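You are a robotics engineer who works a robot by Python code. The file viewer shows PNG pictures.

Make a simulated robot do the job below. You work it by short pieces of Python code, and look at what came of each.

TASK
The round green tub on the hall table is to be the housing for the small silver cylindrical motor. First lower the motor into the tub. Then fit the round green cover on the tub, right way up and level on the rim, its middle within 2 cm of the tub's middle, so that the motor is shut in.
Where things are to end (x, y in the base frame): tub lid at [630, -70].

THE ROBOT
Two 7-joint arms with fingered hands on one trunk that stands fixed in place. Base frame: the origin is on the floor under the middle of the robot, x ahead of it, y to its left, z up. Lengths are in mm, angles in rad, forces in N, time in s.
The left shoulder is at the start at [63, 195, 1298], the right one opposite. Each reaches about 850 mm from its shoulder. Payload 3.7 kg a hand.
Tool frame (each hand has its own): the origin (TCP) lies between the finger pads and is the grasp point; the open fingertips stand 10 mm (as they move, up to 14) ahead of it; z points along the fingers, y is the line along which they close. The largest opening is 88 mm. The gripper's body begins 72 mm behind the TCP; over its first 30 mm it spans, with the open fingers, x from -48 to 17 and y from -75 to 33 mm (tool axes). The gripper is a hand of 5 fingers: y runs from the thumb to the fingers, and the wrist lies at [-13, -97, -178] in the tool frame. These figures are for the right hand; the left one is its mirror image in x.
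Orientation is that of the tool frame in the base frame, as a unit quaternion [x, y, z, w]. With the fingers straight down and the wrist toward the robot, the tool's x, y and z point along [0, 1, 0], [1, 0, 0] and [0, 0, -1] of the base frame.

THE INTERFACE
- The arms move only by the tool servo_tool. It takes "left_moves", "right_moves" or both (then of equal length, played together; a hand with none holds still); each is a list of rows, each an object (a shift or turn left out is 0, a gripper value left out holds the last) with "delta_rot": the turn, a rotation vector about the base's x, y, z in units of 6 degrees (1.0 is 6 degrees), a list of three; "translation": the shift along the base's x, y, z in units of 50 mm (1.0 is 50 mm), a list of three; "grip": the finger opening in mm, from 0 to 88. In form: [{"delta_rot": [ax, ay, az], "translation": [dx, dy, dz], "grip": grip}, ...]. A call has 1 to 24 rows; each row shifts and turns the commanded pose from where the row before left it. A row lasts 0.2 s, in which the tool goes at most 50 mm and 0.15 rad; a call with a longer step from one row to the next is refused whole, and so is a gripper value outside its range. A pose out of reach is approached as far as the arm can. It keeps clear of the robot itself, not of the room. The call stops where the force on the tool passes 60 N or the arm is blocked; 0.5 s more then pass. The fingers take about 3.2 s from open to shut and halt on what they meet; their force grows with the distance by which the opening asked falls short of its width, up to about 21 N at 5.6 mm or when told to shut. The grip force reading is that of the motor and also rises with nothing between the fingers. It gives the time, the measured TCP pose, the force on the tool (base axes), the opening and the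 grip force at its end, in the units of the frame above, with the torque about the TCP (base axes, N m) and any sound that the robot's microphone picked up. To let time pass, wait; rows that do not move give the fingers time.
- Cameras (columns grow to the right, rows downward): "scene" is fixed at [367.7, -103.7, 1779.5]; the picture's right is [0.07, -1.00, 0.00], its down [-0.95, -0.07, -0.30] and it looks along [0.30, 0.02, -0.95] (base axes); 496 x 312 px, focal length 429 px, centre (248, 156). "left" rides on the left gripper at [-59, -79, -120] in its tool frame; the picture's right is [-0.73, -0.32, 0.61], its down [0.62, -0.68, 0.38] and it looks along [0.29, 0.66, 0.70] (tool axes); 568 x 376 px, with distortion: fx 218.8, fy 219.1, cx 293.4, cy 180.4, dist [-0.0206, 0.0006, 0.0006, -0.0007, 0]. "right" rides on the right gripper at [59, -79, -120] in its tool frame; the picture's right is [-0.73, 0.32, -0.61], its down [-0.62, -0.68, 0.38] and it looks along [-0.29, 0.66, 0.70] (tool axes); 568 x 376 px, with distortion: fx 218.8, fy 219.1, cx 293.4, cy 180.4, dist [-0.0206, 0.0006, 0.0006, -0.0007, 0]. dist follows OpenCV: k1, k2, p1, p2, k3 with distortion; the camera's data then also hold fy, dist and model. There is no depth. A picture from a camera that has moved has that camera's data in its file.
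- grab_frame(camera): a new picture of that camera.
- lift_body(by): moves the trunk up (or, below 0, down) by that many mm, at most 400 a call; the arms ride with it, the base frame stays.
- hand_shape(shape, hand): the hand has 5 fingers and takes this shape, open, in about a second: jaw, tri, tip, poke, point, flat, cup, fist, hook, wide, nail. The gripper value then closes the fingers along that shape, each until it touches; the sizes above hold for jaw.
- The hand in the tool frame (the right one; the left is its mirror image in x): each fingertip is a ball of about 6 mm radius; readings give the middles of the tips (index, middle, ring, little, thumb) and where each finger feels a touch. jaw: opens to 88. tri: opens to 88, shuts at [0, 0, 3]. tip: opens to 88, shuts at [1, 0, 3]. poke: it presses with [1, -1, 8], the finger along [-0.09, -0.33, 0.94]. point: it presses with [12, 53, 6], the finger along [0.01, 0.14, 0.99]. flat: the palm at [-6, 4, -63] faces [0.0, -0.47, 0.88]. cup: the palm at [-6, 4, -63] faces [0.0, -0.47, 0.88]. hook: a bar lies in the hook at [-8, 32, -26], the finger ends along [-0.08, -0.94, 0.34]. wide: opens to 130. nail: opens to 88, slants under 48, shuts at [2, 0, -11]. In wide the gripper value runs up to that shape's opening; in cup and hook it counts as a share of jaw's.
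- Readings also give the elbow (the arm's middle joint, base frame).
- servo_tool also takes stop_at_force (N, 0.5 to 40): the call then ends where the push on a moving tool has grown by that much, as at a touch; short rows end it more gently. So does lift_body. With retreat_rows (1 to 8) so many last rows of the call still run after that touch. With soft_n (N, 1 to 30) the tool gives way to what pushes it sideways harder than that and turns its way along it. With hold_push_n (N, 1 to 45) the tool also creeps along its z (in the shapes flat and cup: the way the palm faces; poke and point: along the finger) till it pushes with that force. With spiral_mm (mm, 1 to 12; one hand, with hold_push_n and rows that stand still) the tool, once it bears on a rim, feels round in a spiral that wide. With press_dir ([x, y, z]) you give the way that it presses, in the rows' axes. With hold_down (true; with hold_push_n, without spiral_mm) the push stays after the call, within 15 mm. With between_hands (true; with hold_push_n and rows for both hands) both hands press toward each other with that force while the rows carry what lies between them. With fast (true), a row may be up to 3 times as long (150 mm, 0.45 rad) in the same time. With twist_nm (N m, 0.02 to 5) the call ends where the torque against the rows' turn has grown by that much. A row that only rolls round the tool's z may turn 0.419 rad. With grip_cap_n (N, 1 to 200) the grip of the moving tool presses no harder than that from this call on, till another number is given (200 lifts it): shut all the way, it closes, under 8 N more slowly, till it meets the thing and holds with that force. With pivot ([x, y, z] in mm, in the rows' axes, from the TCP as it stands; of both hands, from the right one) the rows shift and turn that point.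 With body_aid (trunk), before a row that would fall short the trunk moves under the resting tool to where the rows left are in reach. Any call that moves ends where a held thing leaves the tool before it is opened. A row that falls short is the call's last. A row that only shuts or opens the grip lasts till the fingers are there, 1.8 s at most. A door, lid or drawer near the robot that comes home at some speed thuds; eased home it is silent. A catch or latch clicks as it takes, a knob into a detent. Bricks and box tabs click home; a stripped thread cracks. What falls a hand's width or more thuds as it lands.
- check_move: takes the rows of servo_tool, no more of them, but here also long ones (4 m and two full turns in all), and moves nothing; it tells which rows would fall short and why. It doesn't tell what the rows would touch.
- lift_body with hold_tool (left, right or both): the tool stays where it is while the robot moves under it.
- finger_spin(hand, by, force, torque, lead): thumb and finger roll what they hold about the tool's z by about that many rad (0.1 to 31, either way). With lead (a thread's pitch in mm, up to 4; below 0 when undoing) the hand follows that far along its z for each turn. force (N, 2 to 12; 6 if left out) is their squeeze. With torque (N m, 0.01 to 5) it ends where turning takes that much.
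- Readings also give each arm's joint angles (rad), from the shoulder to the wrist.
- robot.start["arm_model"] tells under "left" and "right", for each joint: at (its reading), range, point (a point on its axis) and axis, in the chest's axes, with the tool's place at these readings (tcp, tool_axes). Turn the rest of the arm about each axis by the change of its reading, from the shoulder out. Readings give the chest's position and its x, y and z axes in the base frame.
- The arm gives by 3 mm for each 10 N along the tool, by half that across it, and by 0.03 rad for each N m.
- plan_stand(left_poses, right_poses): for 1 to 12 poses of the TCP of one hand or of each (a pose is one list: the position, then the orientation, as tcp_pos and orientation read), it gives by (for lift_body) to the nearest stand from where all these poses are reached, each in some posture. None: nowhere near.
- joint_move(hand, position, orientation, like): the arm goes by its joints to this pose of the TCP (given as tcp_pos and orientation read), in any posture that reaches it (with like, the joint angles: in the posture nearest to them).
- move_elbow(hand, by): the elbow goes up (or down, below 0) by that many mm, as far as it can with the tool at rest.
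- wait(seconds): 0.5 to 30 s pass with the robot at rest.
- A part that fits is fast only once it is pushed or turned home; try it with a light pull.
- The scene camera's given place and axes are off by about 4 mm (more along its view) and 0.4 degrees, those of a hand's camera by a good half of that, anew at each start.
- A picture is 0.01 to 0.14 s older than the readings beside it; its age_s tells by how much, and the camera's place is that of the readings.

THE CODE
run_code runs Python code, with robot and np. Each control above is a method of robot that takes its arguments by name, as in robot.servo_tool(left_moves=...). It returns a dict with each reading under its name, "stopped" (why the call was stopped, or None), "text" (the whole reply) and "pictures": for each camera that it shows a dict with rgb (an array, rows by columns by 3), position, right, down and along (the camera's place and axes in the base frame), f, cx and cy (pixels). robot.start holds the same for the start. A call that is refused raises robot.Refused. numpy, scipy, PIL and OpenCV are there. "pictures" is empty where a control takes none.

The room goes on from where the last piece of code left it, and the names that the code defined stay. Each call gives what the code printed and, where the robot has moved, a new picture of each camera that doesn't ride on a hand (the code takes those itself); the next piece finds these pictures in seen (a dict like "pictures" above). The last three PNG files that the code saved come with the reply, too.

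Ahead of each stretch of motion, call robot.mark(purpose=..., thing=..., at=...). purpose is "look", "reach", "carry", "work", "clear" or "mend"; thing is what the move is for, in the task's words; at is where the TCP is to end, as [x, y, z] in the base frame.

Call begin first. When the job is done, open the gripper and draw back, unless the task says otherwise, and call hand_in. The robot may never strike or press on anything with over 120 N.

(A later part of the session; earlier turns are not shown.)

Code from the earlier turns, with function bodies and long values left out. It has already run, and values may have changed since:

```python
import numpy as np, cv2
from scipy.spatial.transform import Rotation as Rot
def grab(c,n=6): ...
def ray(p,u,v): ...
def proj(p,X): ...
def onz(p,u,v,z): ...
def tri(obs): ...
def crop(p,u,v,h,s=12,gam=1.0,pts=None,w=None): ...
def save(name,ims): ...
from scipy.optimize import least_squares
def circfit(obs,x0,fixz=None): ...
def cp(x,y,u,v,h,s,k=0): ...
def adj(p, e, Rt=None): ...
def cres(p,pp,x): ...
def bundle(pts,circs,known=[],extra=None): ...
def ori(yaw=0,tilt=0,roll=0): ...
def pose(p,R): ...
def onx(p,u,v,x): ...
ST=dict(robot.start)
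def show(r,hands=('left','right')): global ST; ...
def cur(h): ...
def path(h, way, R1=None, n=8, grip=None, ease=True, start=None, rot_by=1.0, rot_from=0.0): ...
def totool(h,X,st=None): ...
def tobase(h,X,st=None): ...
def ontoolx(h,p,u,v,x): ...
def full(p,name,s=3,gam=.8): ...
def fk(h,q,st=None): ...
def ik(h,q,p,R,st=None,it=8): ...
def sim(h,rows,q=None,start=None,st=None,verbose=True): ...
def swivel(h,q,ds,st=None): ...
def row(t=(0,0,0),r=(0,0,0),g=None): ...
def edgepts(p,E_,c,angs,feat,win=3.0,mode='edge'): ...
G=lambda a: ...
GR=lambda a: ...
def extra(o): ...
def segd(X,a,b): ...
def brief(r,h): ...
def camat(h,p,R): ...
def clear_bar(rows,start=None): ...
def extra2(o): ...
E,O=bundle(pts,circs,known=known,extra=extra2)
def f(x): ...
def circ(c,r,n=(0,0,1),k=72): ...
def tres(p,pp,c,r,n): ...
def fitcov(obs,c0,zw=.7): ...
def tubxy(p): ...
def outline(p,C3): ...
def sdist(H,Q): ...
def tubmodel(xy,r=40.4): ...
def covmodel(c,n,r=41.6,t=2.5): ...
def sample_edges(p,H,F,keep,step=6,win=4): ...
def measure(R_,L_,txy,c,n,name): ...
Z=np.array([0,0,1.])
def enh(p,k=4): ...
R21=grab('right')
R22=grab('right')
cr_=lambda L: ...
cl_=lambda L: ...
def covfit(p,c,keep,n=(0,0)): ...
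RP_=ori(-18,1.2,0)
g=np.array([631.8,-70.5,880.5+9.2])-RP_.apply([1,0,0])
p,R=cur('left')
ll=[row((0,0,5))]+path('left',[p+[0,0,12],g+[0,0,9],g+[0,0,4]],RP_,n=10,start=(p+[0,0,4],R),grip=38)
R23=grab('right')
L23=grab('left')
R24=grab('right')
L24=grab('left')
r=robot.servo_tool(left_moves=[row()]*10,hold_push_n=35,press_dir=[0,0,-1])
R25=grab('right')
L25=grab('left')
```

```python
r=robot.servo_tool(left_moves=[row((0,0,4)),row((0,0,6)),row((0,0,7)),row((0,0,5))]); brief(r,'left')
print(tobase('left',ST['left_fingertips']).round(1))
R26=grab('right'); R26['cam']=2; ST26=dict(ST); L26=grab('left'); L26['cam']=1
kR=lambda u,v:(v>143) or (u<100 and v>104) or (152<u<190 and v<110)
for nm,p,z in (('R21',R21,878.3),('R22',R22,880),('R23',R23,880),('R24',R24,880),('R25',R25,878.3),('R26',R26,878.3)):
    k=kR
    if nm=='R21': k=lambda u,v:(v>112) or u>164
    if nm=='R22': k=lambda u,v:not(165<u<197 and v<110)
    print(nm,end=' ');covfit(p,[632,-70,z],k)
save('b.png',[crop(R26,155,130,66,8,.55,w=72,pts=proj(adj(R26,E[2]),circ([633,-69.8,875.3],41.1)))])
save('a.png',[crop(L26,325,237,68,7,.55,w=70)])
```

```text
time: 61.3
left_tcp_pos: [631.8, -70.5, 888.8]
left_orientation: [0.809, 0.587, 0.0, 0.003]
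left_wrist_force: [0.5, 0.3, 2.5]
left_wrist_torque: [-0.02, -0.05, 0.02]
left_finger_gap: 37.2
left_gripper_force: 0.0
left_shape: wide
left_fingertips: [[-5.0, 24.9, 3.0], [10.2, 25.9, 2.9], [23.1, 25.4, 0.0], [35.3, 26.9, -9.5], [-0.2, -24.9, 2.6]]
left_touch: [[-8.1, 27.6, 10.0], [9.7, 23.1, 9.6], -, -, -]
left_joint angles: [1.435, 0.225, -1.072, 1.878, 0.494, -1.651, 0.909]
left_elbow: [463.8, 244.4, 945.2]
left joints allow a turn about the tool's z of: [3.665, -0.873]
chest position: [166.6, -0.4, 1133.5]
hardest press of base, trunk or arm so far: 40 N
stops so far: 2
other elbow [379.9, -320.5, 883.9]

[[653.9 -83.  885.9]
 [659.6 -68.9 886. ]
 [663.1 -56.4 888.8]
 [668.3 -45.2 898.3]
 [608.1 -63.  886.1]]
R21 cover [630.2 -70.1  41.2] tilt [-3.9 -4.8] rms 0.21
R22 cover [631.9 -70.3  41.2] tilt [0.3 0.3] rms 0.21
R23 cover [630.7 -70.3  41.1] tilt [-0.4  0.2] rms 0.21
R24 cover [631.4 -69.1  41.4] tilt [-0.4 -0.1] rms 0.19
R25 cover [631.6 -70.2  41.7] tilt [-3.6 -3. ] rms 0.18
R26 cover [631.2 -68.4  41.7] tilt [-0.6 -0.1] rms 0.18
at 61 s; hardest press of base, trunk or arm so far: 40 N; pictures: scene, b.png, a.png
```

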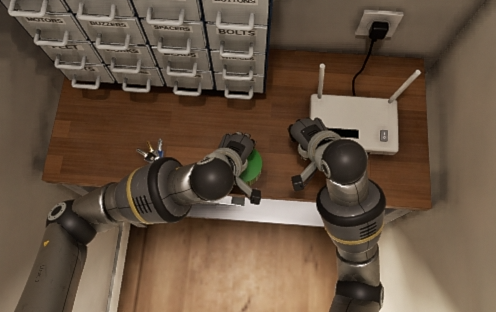

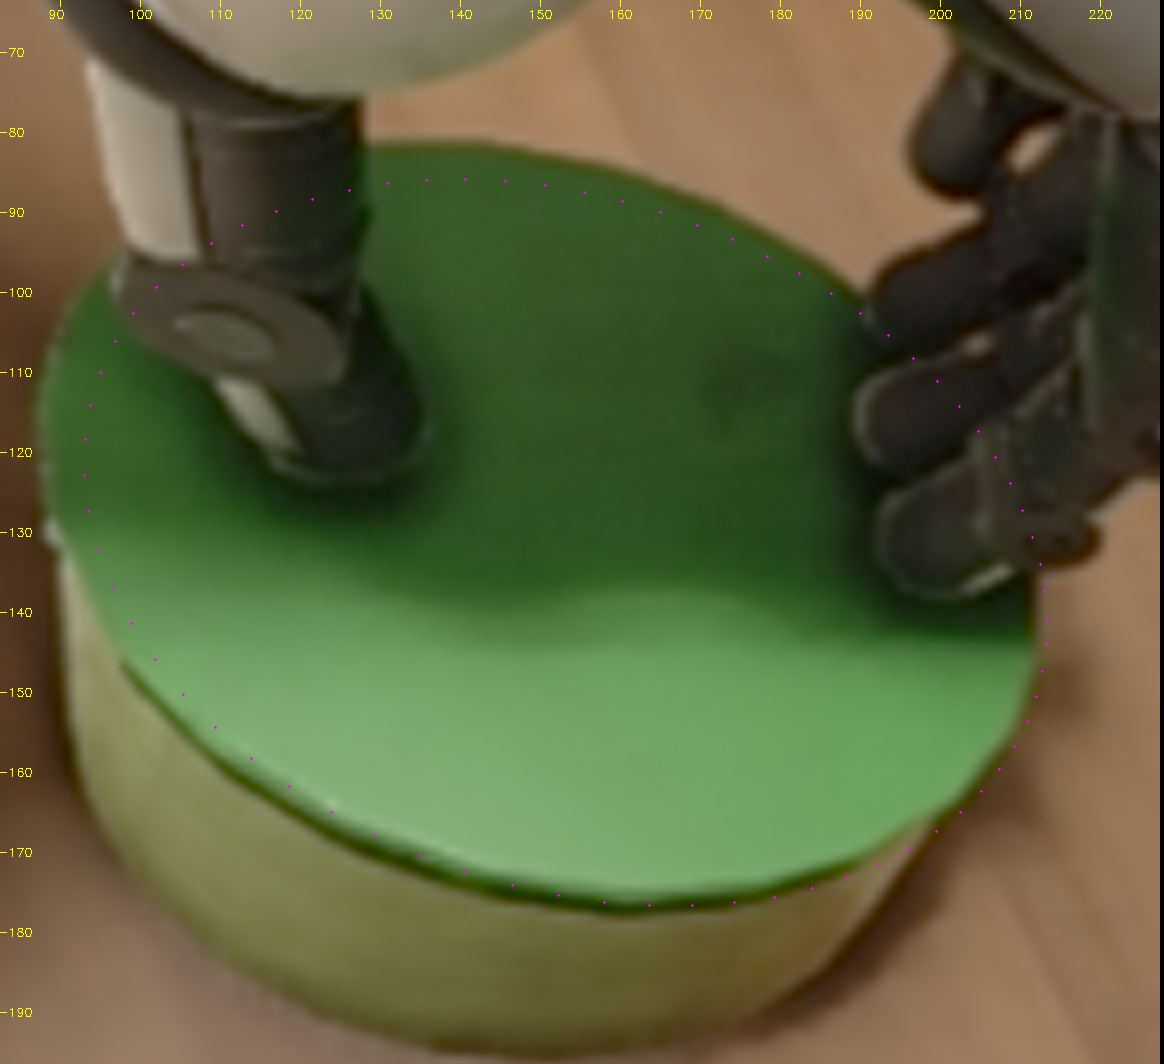

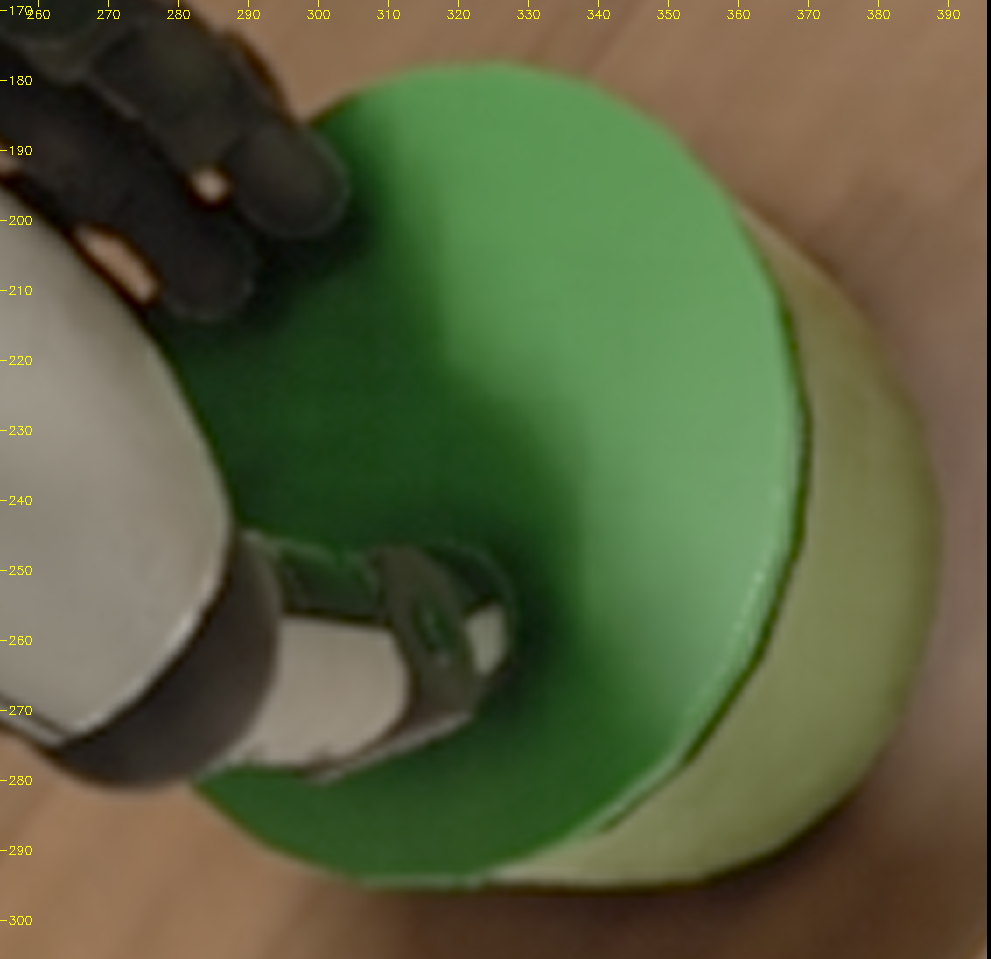

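```python
for p_,o in [([665,-165,856],(10,45,0)),([670,-160,856],(15,45,0)),([660,-170,858],(20,45,0)),([665,-165,856],(15,40,15))]:
    R_=ori(*o); cam=camat('right',np.array(p_,float),R_)
    print(p_,o,'cam',cam['position'].round(),proj(cam,[[631,-70,875],[610,-35,875],[650,-105,875]]).round().tolist())
    print((R_.apply([[0,-20,3],[0,-44,-25],[-48,-75,-102],[17,-75,-102],[20,35,-70],[20,-44,-50],[-13,-130,-150]])+p_).round().tolist())
    rr=path('right',[p_],R_,n=10); sim('right',rr); print(robot.check_move(right_moves=rr)['text'].split('\n')[0])
```

```text
[665, -165, 856] (10, 45, 0) cam [ 520. -128.  887.] [[169.0, 96.0], [65.0, 17.0], [234.0, 147.0]]
[[653.0, -167.0, 840.0], [617.0, -173.0, 843.0], [550.0, -234.0, 875.0], [539.0, -170.0, 875.0], [637.0, -150.0, 930.0], [596.0, -157.0, 860.0], [472.0, -212.0, 870.0]]
right tcp [ 665. -165.  856.] elbow [ 193. -241.  793.] wrist [ 476. -211.  913.] q [ 0.41  0.14 -0.04  2.14  0.25 -0.64 -0.08] table gap 125 max|y| 321
every row is in reach
[670, -160, 856] (15, 45, 0) cam [ 523. -136.  887.] [[175.0, 101.0], [80.0, 27.0], [239.0, 151.0]]
[[658.0, -163.0, 840.0], [623.0, -173.0, 843.0], [562.0, -239.0, 875.0], [545.0, -176.0, 875.0], [641.0, -147.0, 930.0], [601.0, -158.0, 860.0], [482.0, -224.0, 870.0]]
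right tcp [ 670. -160.  856.] elbow [ 202. -254.  796.] wrist [ 486. -222.  913.] q [ 0.44  0.18 -0.03  2.11  0.42 -0.64 -0.19] table gap 119 max|y| 321
every row is in reach
[660, -170, 858] (20, 45, 0) cam [ 511. -159.  889.] [[174.0, 100.0], [99.0, 40.0], [230.0, 145.0]]
[[649.0, -174.0, 842.0], [614.0, -187.0, 845.0], [559.0, -258.0, 877.0], [537.0, -197.0, 877.0], [630.0, -160.0, 932.0], [591.0, -174.0, 862.0], [478.0, -250.0, 872.0]]
right tcp [ 660. -170.  858.] elbow [ 197. -274.  800.] wrist [ 482. -248.  915.] q [ 0.42  0.24  0.02  2.11  0.65 -0.66 -0.34] table gap 123 max|y| 321
every row is in reach
[665, -165, 856] (15, 40, 15) cam [ 526. -109.  883.] [[201.0, 74.0], [105.0, -39.0], [255.0, 139.0]]
[[652.0, -169.0, 841.0], [616.0, -171.0, 846.0], [546.0, -218.0, 893.0], [540.0, -154.0, 880.0], [642.0, -132.0, 926.0], [597.0, -150.0, 861.0], [470.0, -190.0, 886.0]]
right tcp [ 665. -165.  856.] elbow [ 206. -249.  795.] wrist [ 476. -181.  928.] q [ 0.45  0.18 -0.16  2.17 -0.11 -0.77  0.07] table gap 136 max|y| 321
every row is in reach
at 61 s; hardest press of base, trunk or arm so far: 40 N; pictures: scene
```

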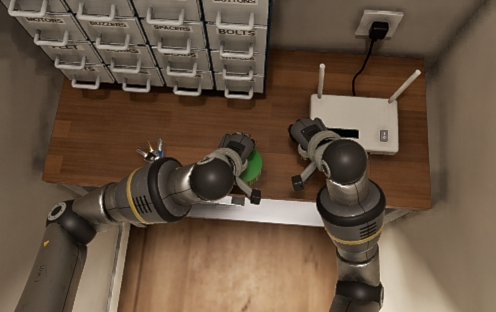

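```python
robot.mark(purpose='look',thing='round green cover on the tub rim',at=[665,-165,865])
rr=path('right',[[660,-172,900],[665,-165,865]],ori(15,50,0),n=10)
ll=[row((0,0,3)),row((0,0,4)),row((0,0,2))]+[row()]*7
sim('right',rr)
c=robot.check_move(right_moves=rr,left_moves=ll)['text'];print(c)
if c.startswith('every row'):
    r=robot.servo_tool(right_moves=rr,left_moves=ll); show(r)
R27=grab('right',10); R27['cam']=2; ST27=dict(ST); L27=grab('left'); L27['cam']=1
def rect(p,target,f=1500,W=1400,H=900,gam=.55,pts=None):
    pa=adj(p,E[p['cam']]); a=np.array(target,float)-pa['position']; dz=a[2]; a[2]=0; D=np.linalg.norm(a); a/=D; rt=np.cross(a,Z)
    U,V=np.meshgrid(np.arange(W)-W/2,np.arange(H)-H/2)
    X=pa['position']+D*(a+U.ravel()[:,None]/f*rt-V.ravel()[:,None]/f*Z)+dz*Z
    Q=proj(pa,X).astype(np.float32)
    im=cv2.remap((255*(np.clip(p['rgb'],0,255)/255)**gam).astype(np.float32),Q[:,0].reshape(H,W),Q[:,1].reshape(H,W),cv2.INTER_CUBIC)
    im=np.clip(im,0,255).astype(np.uint8).copy()
    if pts is not None:
        for x in pts:
            v=x-pa['position']; k=D/(v@a); cv2.circle(im,(int(W/2+f*k*(v@rt)/D),int(H/2-f*(k*v[2]-dz)/D)),1,(255,0,255),-1)
    print('cam',pa['position'].round(1),'D',round(D,1),'px/mm',round(f/D,2)); return im
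save('a.png',[rect(R27,[631,-70,865])]); full(R27,'b.png',2,.7)
```

```text
right tcp [ 665. -165.  865.] elbow [ 189. -258.  796.] wrist [ 477. -229.  905.] q [ 0.4   0.19 -0.01  2.12  0.49 -0.53 -0.25] table gap 119 max|y| 321
every row is in reach
left fingertips at the last pose, as now bent (base frame): [[654.0, -84.0, 894.0], [659.0, -70.0, 894.0], [664.0, -58.0, 897.0], [669.0, -47.0, 907.0], [608.0, -64.0, 894.0]]
right fingertips at the last pose, as now bent (base frame): [[679.0, -162.0, 877.0], [635.0, -182.0, 888.0], [632.0, -196.0, 890.0], [630.0, -206.0, 893.0], [655.0, -169.0, 847.0]]
time: 64.3
left_tcp_pos: [631.6, -71.5, 896.8]
left_orientation: [0.809, 0.587, -0.002, 0.001]
left_wrist_force: [-0.9, 0.2, 0.8]
left_wrist_torque: [0.0, -0.01, -0.01]
left_finger_gap: 37.6
left_gripper_force: 0.0
left_shape: wide
left_fingertips: [[-5.0, 24.9, 3.0], [10.2, 25.9, 2.9], [23.1, 25.4, 0.0], [35.3, 26.9, -9.5], [-0.2, -24.9, 2.6]]
left_joint angles: [1.445, 0.218, -1.061, 1.88, 0.506, -1.669, 0.906]
left_elbow: [466.0, 243.3, 949.6]
right_tcp_pos: [664.5, -166.6, 863.4]
right_orientation: [0.551, 0.719, 0.335, 0.26]
right_wrist_force: [0.7, 1.3, 0.0]
right_wrist_torque: [-0.02, -0.03, 0.02]
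right_finger_gap: 26.6
right_gripper_force: 0.0
right_shape: tip
right_fingertips: [[0.2, 19.0, 3.6], [-7.7, -2.6, -38.9], [-21.7, -6.1, -46.5], [-29.7, -7.1, -51.5], [-0.3, -20.5, 3.1]]
right_joint angles: [0.396, 0.23, -0.035, 2.117, 0.452, -0.508, -0.183]
right_elbow: [193.0, -269.2, 797.9]
left joints allow a turn about the tool's z of: [3.665, -2.094]
right joints allow a turn about the tool's z of: [1.571, -0.873]
trunk travel left (down, up): [-148.0, 268.0]
chest position: [166.6, -0.5, 1133.7]
chest axes: [[0.8899, 0.0, -0.4562], [0.0, 1.0, 0.0], [0.4562, 0.0, 0.8899]]
hardest press of base, trunk or arm so far: 40 N
stops so far: 2
cam [ 516.  -143.1  884.9] D 136.2 px/mm 11.01
at 64 s; hardest press of base, trunk or arm so far: 40 N; pictures: scene, a.png, b.png
```

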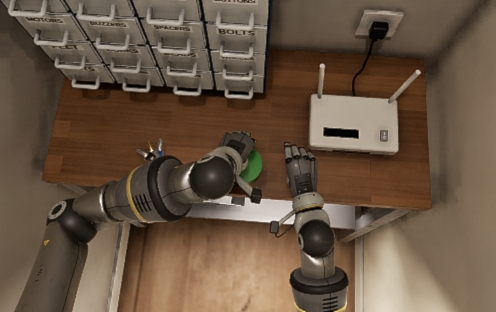

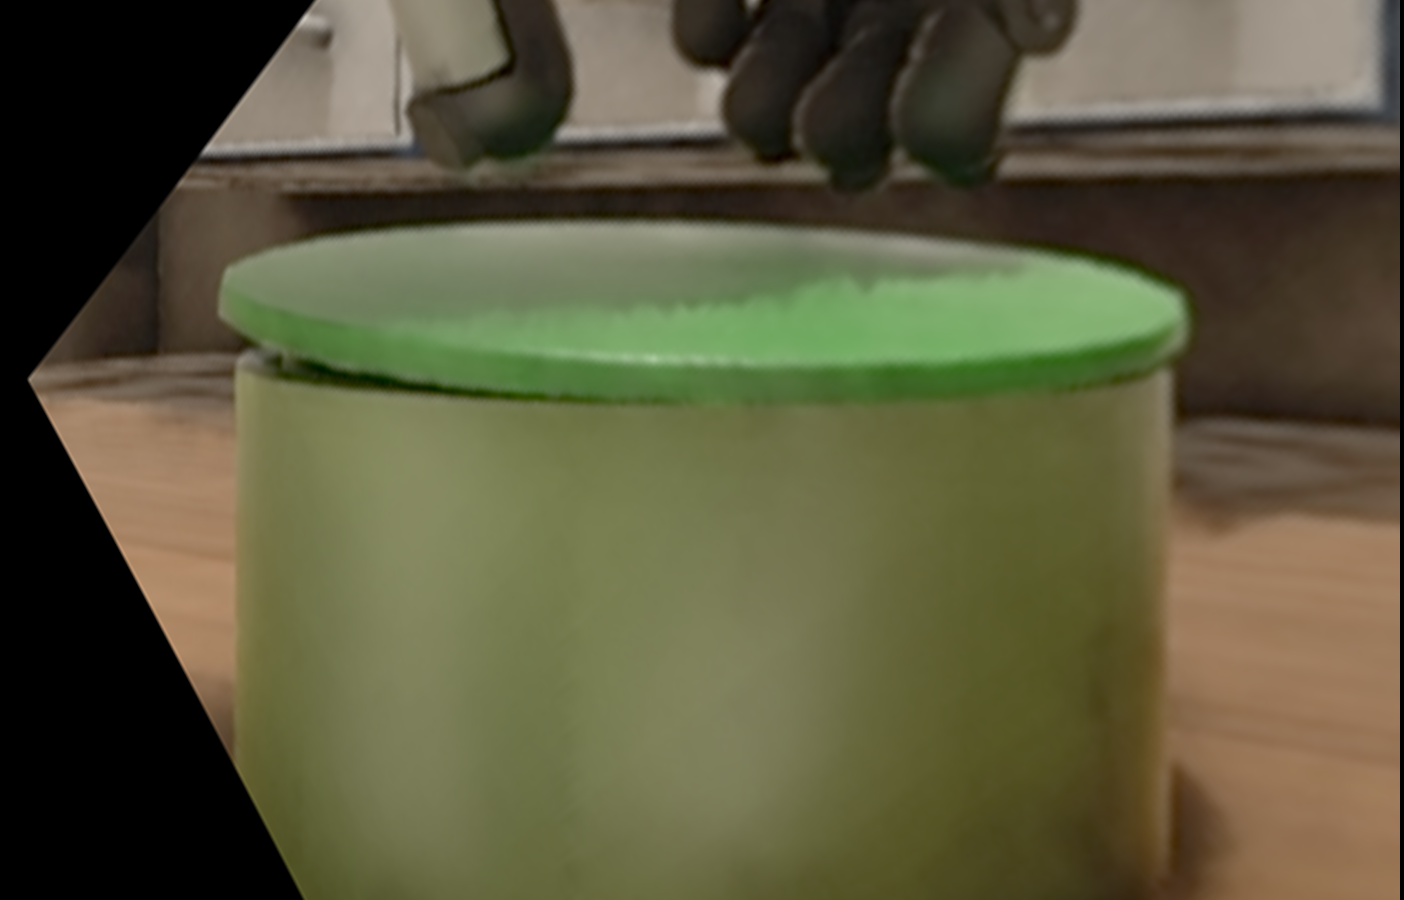

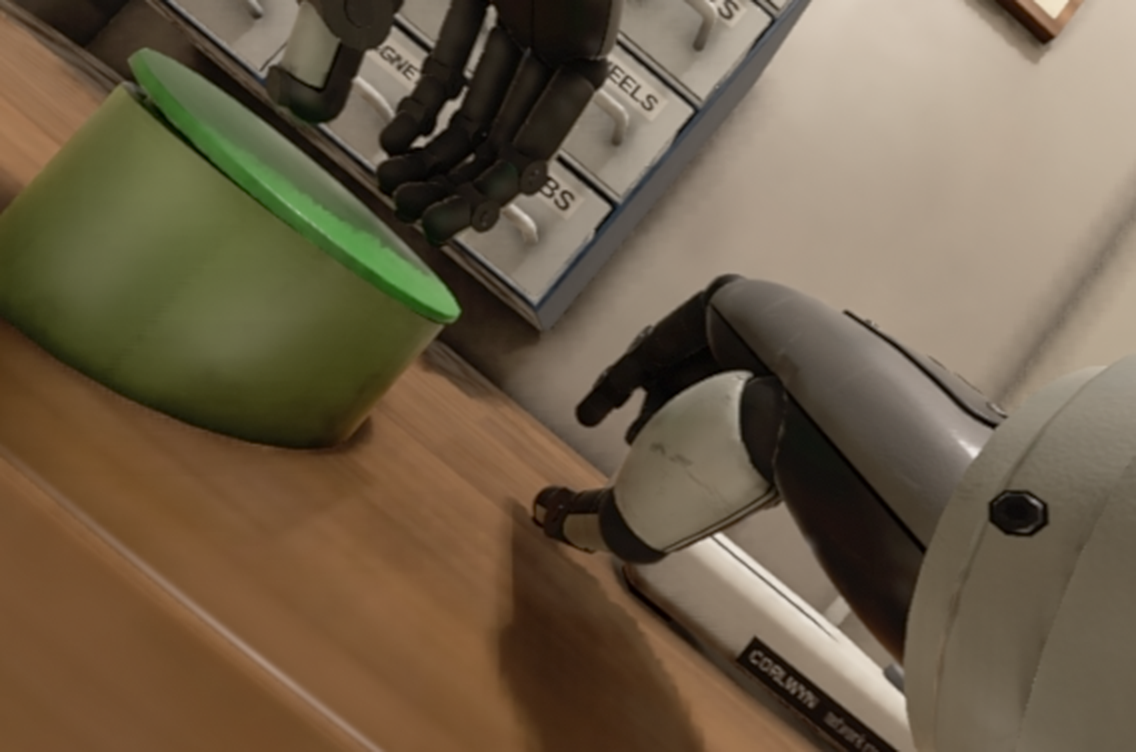

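```python
pa=adj(R27,E[2]); a=np.array([631,-70,0.])-pa['position']; a[2]=0; a/=np.linalg.norm(a); rt=np.cross(a,Z); print(a,rt)
def unrect(p,target,L,f=1500,W=1400,H=900):
    pa=adj(p,E[p['cam']]); a=np.array(target,float)-pa['position']; dz=a[2]; a[2]=0; D=np.linalg.norm(a); a/=D; rt=np.cross(a,Z)
    L=np.array(L,float); return proj(pa,pa['position']+D*(a+(L[:,:1]-W/2)/f*rt-(L[:,1:]-H/2)/f*Z)+dz*Z)
ec=unrect(R27,[631,-70,865],[(219,300),(226,270),(300,241),(400,227),(520,221),(640,220),(780,225),(900,233),(1020,247),(1120,268),(1180,293),(1188,330),(1150,366),(1060,385),(950,397),(830,403),(700,402),(560,395),(430,381),(320,362),(250,340)])
sc=least_squares(lambda x:np.r_[sdist(outline(pa,covmodel(x[:3],[x[3]-1,x[4]-1,1],x[5],t=x[6])),ec),(x[5]-41.5)*5],[631,-70,878,.94,.94,41.5,3],diff_step=[1e-4,1e-3,1e-4,2e-3,2e-3,1e-3,1e-2])
print('cover',sc.x[[0,1,2,5,6]].round(2),'tilt',np.degrees(sc.x[3:5]-1).round(1),sc.fun.std().round(2))
et=np.vstack([unrect(R27,[631,-70,865],[(236,400),(236,550),(235,700),(1174,400),(1172,600),(1172,800),(243,354)]),np.array([(40,350),(120,400),(200,430),(290,447),(340,440)])/2-.25])
def tubm(x): return np.vstack([circ([x[0],x[1],x[3]],x[2],k=180),circ([x[0],x[1],x[4]],x[2],k=180)])
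st=least_squares(lambda x:np.r_[sdist(outline(pa,tubm(x)),et),((x[:2]-sc.x[:2])@a[:2])*3],[631,-70,40.4,831,872],diff_step=[1e-4,1e-3,1e-3,1e-4,1e-4])
print('tub',st.x.round(2),st.fun.round(1),'sideways offset',(sc.x[:2]-st.x[:2])@rt[:2])
C0=np.array([631,-70,874.])
save('a.png',[rect(R27,C0-36*rt,f=5000,W=900,H=600,gam=.45),rect(R27,C0+36*rt,f=5000,W=800,H=600,gam=.45)])
save('b.png',[crop(R27,80,50,28,16,.45)])
```

```text
[0.84395831 0.53640877 0.        ] [ 0.53640877 -0.84395831  0.        ]
cover [629.97 -71.07 881.29  41.5    2.41] tilt [-4.8 -4.8] 0.18
tub [629.84 -70.87  40.04 833.52 874.22] [-0.3 -0.1  0.2  0.8  0.5  0.6 -0.   0.1  1.3 -0.1 -1.4 -1.6 -0. ] sideways offset 0.22965860728713783
cam [ 516.  -143.1  884.9] D 140.9 px/mm 35.49
cam [ 516.  -143.1  884.9] D 140.9 px/mm 35.49
at 64 s; hardest press of base, trunk or arm so far: 40 N; pictures: a.png, b.png
```

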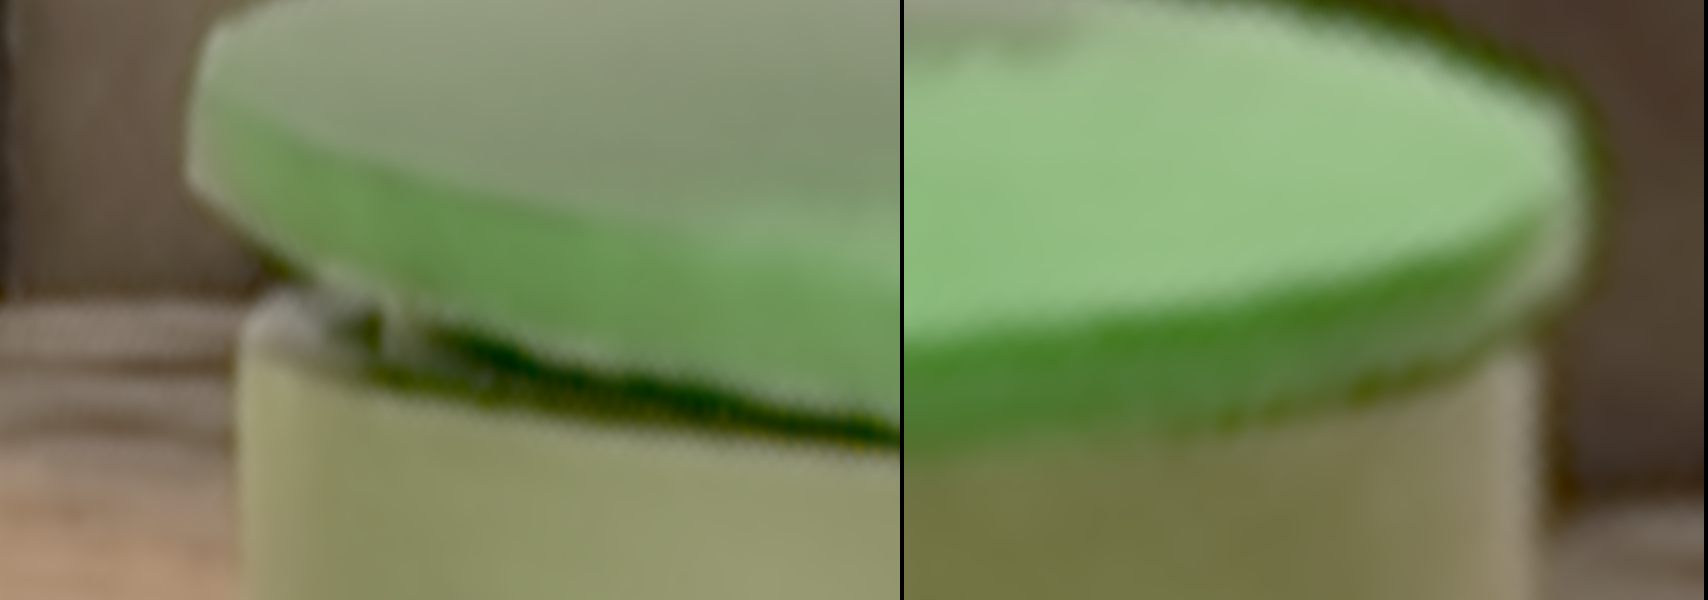

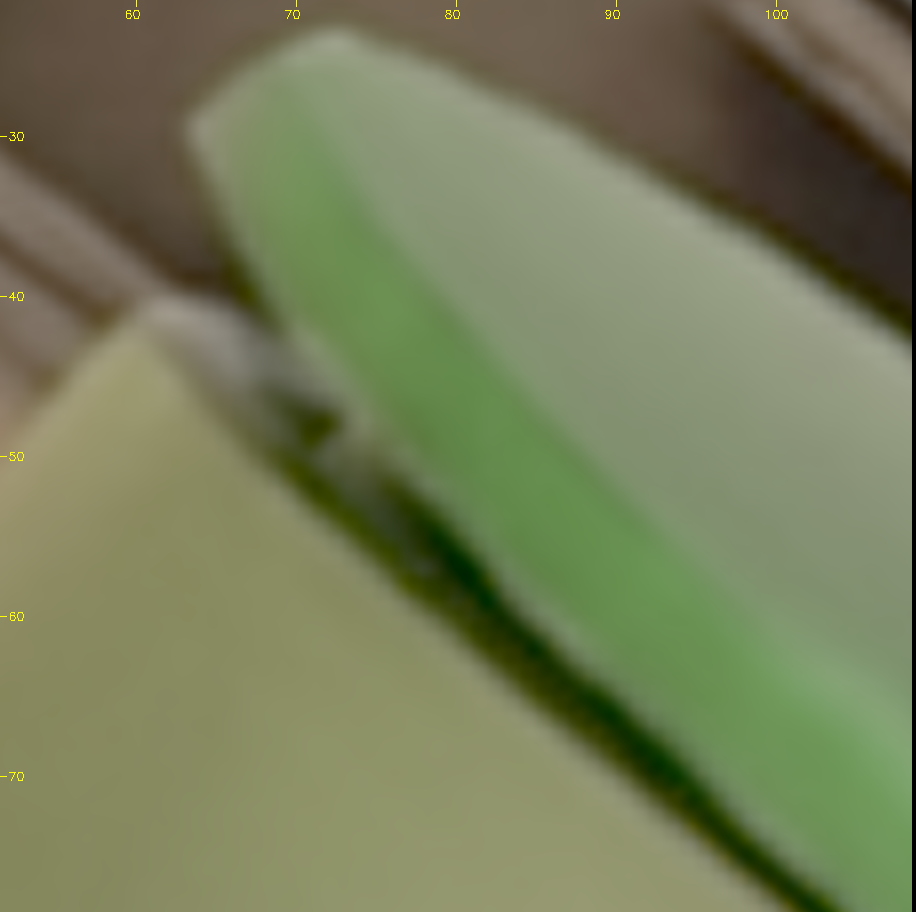

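```python
ftb=tobase('left',ST['left_fingertips'])
pp=list(ftb)+[x-6*Z for x in ftb]
save('a.png',[rect(R27,[631,-70,885],pts=pp,H=600)])
covfit(L27,[630,-70,878.5],lambda u,v:(u>312 and v<275) or (u<320 and v>284),n=(-.08,-.08))
RG2=ori(-42,1.3,0); print(RG2.apply([[-5,41.6,3.4],[9.6,42.7,3.2],[22.7,38.7,-.1],[0,-48,2.2]]).round(1))
```

```text
cam [ 516.  -143.1  884.9] D 136.2 px/mm 11.01
cover [630.3 -71.6  41.7] tilt [-3.3 -3.5] rms 0.15
[[ 27.6 -31.6  -2.5]
 [ 38.2 -21.5  -2.2]
 [ 43.9  -9.    1. ]
 [-35.6  32.1  -3.3]]
at 64 s; hardest press of base, trunk or arm so far: 40 N; pictures: a.png
```

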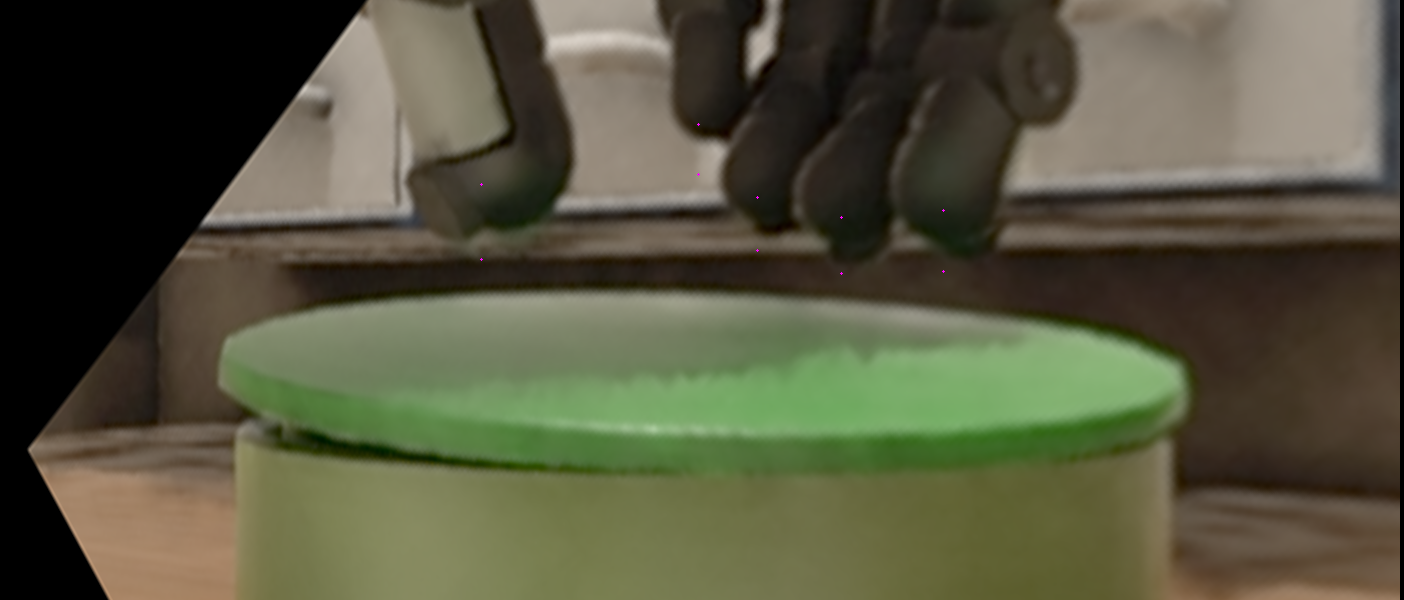

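```python
robot.mark(purpose='mend',thing='round green cover',at=[629,-74,880])
ll=path('left',[[628.7,-74.1,894]],RG2,n=10,grip=98)
l2=path('left',[[628.7,-74.1,880.3]],RG2,n=3,start=(np.array([628.7,-74.1,894]),RG2))
sim('left',ll+l2)
c=robot.check_move(left_moves=ll+l2)['text'];print(c)
if c.startswith('every row'):
    r=robot.servo_tool(left_moves=ll+l2,stop_at_force=3); brief(r,'left')
ftb=tobase('left',ST['left_fingertips']); print(ftb.round(1))
R28=grab('right',6); R28['cam']=2; ST28=dict(ST); L28=grab('left'); L28['cam']=1
save('a.png',[rect(R28,[631,-70,875],f=1300,H=600)]); save('b.png',[crop(L28,315,237,85,6,.55,w=80)])
```

```text
left tcp [629. -74. 880.] elbow [458. 273. 949.] wrist [ 562.    3. 1056.] q [ 1.43  0.31 -1.06  1.87  0.71 -1.4   0.52] table gap 160 max|y| 273
every row is in reach
left fingertips at the last pose, as now bent (base frame): [[644.0, -95.0, 878.0], [654.0, -84.0, 878.0], [664.0, -75.0, 881.0], [672.0, -66.0, 891.0], [611.0, -57.0, 877.0]]
time: 67.3
left_tcp_pos: [629.7, -74.2, 880.0]
left_orientation: [0.914, 0.405, 0.008, 0.011]
left_wrist_force: [0.0, 0.0, -0.1]
left_wrist_torque: [-0.03, 0.0, -0.01]
left_finger_gap: 97.6
left_gripper_force: 0.1
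left_shape: wide
left_fingertips: [[-5.2, 54.1, 0.0], [8.6, 55.6, 0.5], [23.1, 55.4, -2.2], [36.1, 52.3, -19.0], [-0.3, -54.7, -1.0]]
left_joint angles: [1.436, 0.316, -1.068, 1.869, 0.716, -1.391, 0.52]
left_elbow: [457.6, 273.1, 951.6]
left joints allow a turn about the tool's z of: [3.316, -1.047]
chest position: [166.6, -0.6, 1133.7]
hardest press of base, trunk or arm so far: 40 N
stops so far: 2
other elbow [193.0, -269.2, 797.9]

[[ 666.3 -114.4  881.4]
 [ 676.7 -105.2  881. ]
 [ 686.2  -94.3  883.8]
 [ 692.2  -82.3  900.6]
 [ 589.   -37.7  879.5]]
cam [ 516.  -143.2  884.8] D 136.3 px/mm 9.54
at 67 s; hardest press of base, trunk or arm so far: 40 N; pictures: scene, a.png, b.png
```

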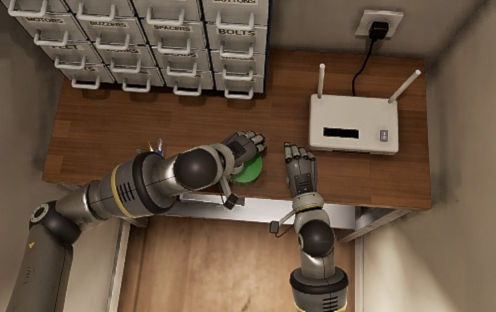

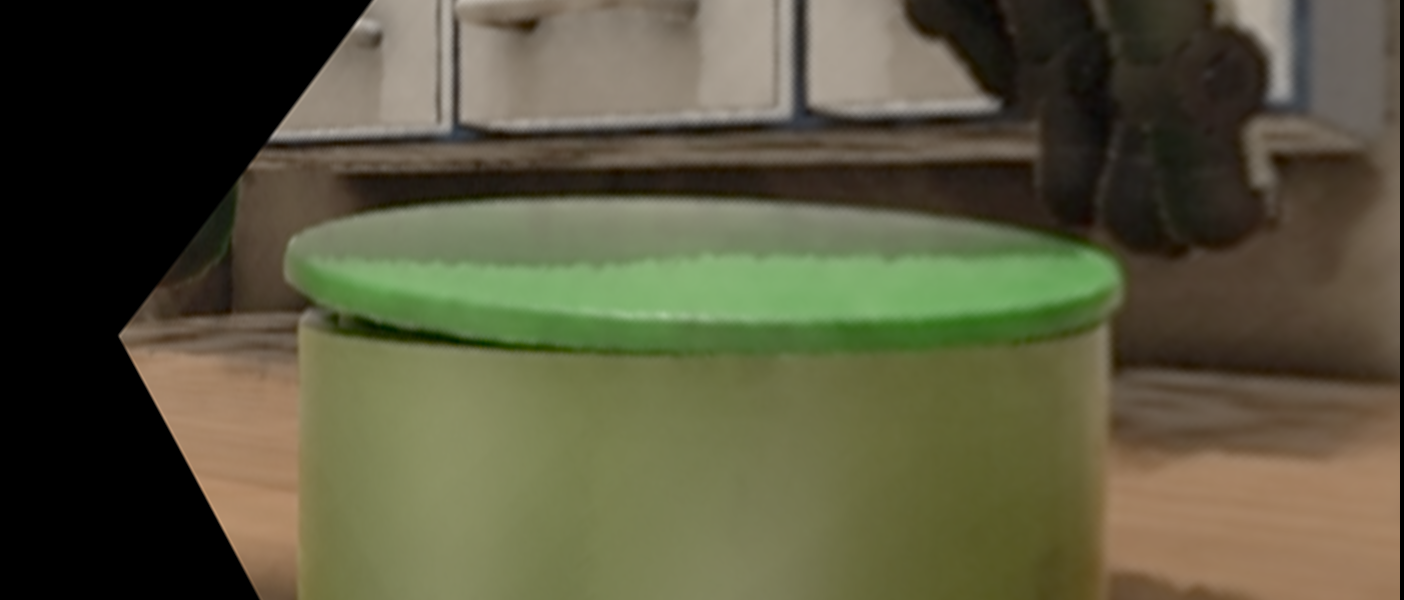

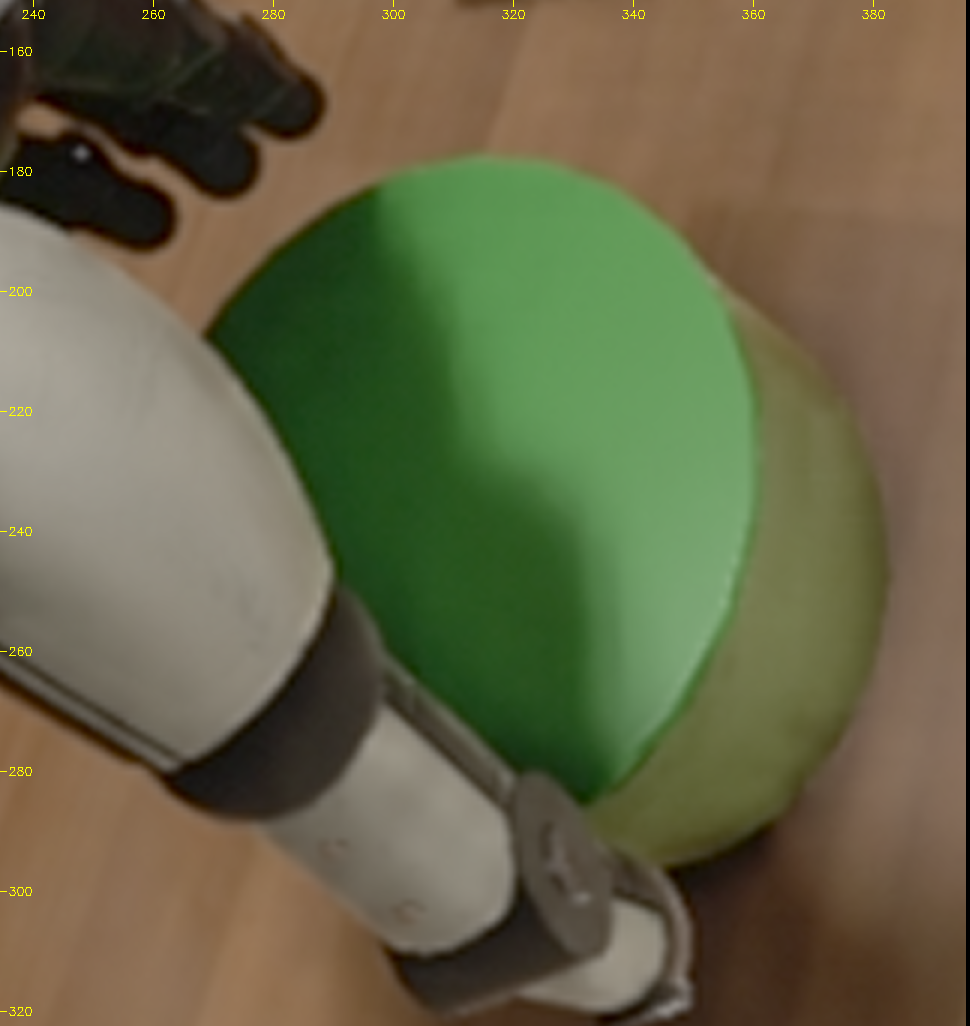

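```python
pp=list(ftb)+[x-6*Z for x in ftb]+list(circ([630,-71,881.3],41.5,(-.084,-.084,1)))
save('a.png',[rect(R28,[652,-100,880],f=2400,H=700,pts=pp,gam=.4)])
print(R28['position'],R27['position'],R28['along'],R27['along'],R28['age_s'])
```

```text
cam [ 516.  -143.2  884.8] D 142.7 px/mm 16.82
[ 511.3 -146.4  880.9] [ 511.3 -146.3  881. ] [ 0.9979 -0.0331  0.0561] [ 0.9979 -0.0331  0.0565] 0.053
at 67 s; hardest press of base, trunk or arm so far: 40 N; pictures: a.png
```

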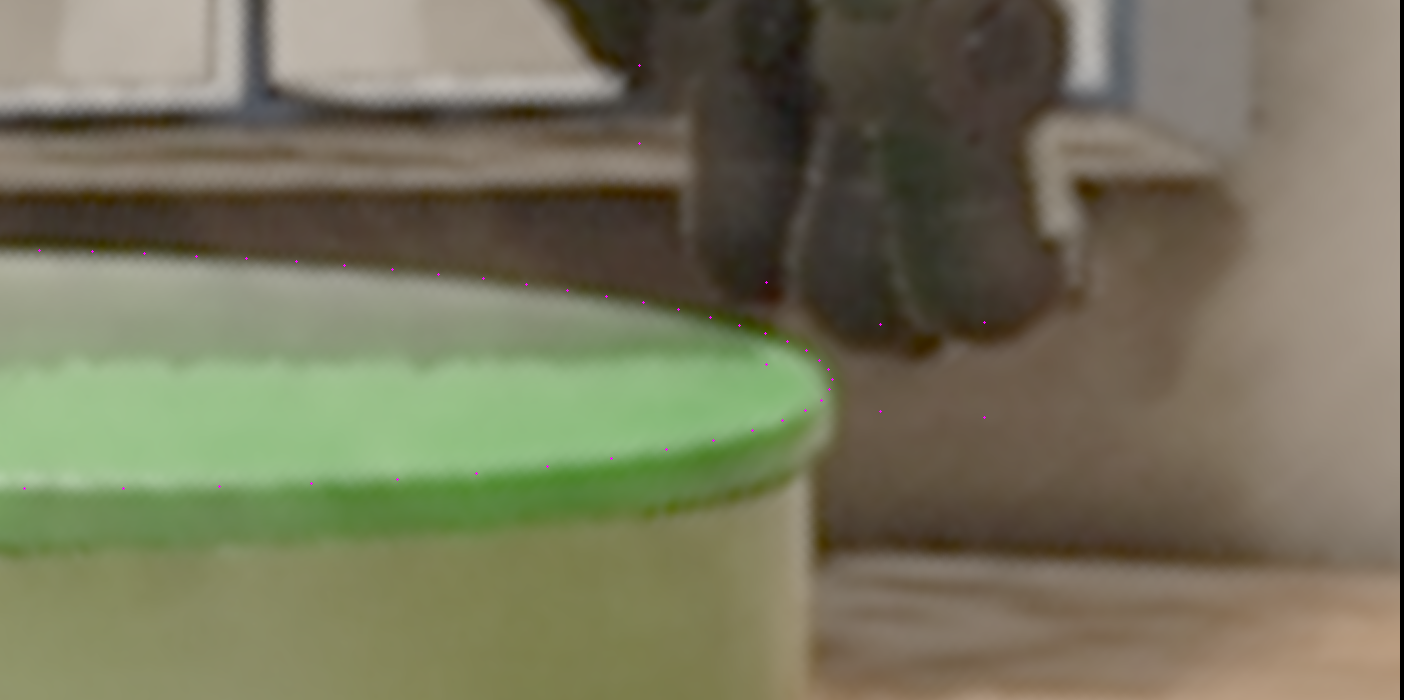

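```python
ax=Rot.from_euler('z',-42,degrees=True).apply([0,1,0])
r=robot.servo_tool(left_moves=[row((-0.7,0.2,-2.2),1.0*ax,g=92),row(g=65)],grip_cap_n=8); brief(r,'left')
print(tobase('left',ST['left_fingertips']).round(1))
tch=r.get('left_touch') or [None]*5
print([None if t is None else tobase('left',t).round(1) for t in tch])
R29=grab('right',4); R29['cam']=2; ST29=dict(ST)
save('a.png',[rect(R29,[631,-70,875],f=1300,H=500)])
if tch[4] is not None and sum(t is not None for t in tch[:3])>=2:
    r=robot.servo_tool(left_moves=[row((0,0,3)),row((0,0,5)),row((0,0,5)),row((0,0,3))],stop_at_force=4); brief(r,'left')
    R30=grab('right',8); R30['cam']=2; ST30=dict(ST); L30=grab('left'); L30['cam']=1
    save('b.png',[rect(R30,[631,-70,878],f=1600,H=800,gam=.45)]); save('c.png',[crop(L30,320,237,75,6,.55,w=75)])
```

```text
time: 68.9
left_tcp_pos: [627.8, -74.0, 880.3]
left_orientation: [0.914, 0.405, 0.003, 0.0]
left_wrist_force: [0.1, -0.3, 2.0]
left_wrist_torque: [0.06, 0.05, -0.03]
left_finger_gap: 76.9
left_gripper_force: 8.0
left_shape: wide
left_fingertips: [[-5.4, 41.4, 2.5], [9.4, 42.6, 3.2], [24.2, 39.4, 0.1], [36.2, 35.4, -10.2], [0.2, -48.8, 1.8]]
left_touch: [[-4.4, 38.3, 3.3], [8.9, 38.5, 2.0], [20.9, 35.2, 1.3], -, [0.0, -45.3, 2.8]]
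left_joint angles: [1.442, 0.309, -1.07, 1.859, 0.728, -1.408, 0.518]
left_elbow: [461.5, 268.8, 952.8]
left joints allow a turn about the tool's z of: [3.316, -1.047]
chest position: [166.2, -0.4, 1133.9]
hardest press of base, trunk or arm so far: 40 N
stops so far: 2
other elbow [193.0, -269.2, 797.9]

[[ 654.9 -105.8  877.9]
 [ 665.7  -95.6  877.3]
 [ 673.2  -82.5  880.4]
 [ 678.3  -71.   890.8]
 [ 591.8  -41.1  878.4]]
[array([ 653.2, -103. ,  877.1]), array([662.3, -93.3, 878.4]), array([667.9, -82.2, 879.2]), None, array([594.3, -43.6, 877.4])]
cam [ 515.8 -143.1  884.8] D 136.4 px/mm 9.53
time: 70.1
left_tcp_pos: [628.8, -72.8, 895.8]
left_orientation: [0.915, 0.404, 0.003, 0.001]
left_wrist_force: [-0.1, 0.3, 0.8]
left_wrist_torque: [0.0, 0.03, -0.02]
left_finger_gap: 65.7
left_gripper_force: 1.2
left_shape: wide
left_fingertips: [[-5.0, 32.1, 3.9], [9.4, 36.0, 3.0], [23.5, 36.7, 0.2], [36.4, 39.6, -11.9], [-0.1, -31.9, 5.1]]
left_joint angles: [1.464, 0.305, -1.052, 1.869, 0.75, -1.436, 0.52]
left_elbow: [466.6, 273.8, 958.4]
left joints allow a turn about the tool's z of: [3.316, -2.443]
chest position: [166.5, -0.4, 1133.7]
hardest press of base, trunk or arm so far: 40 N
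stops so far: 2
stopped in row 4 (left hand): the held thing left the tool; the commanded pose is now the measured one
other elbow [193.0, -269.2, 797.9]

cam [ 516.  -143.1  884.9] D 136.2 px/mm 11.75
at 70 s; hardest press of base, trunk or arm so far: 40 N; pictures: scene, a.png, b.png, c.png
```

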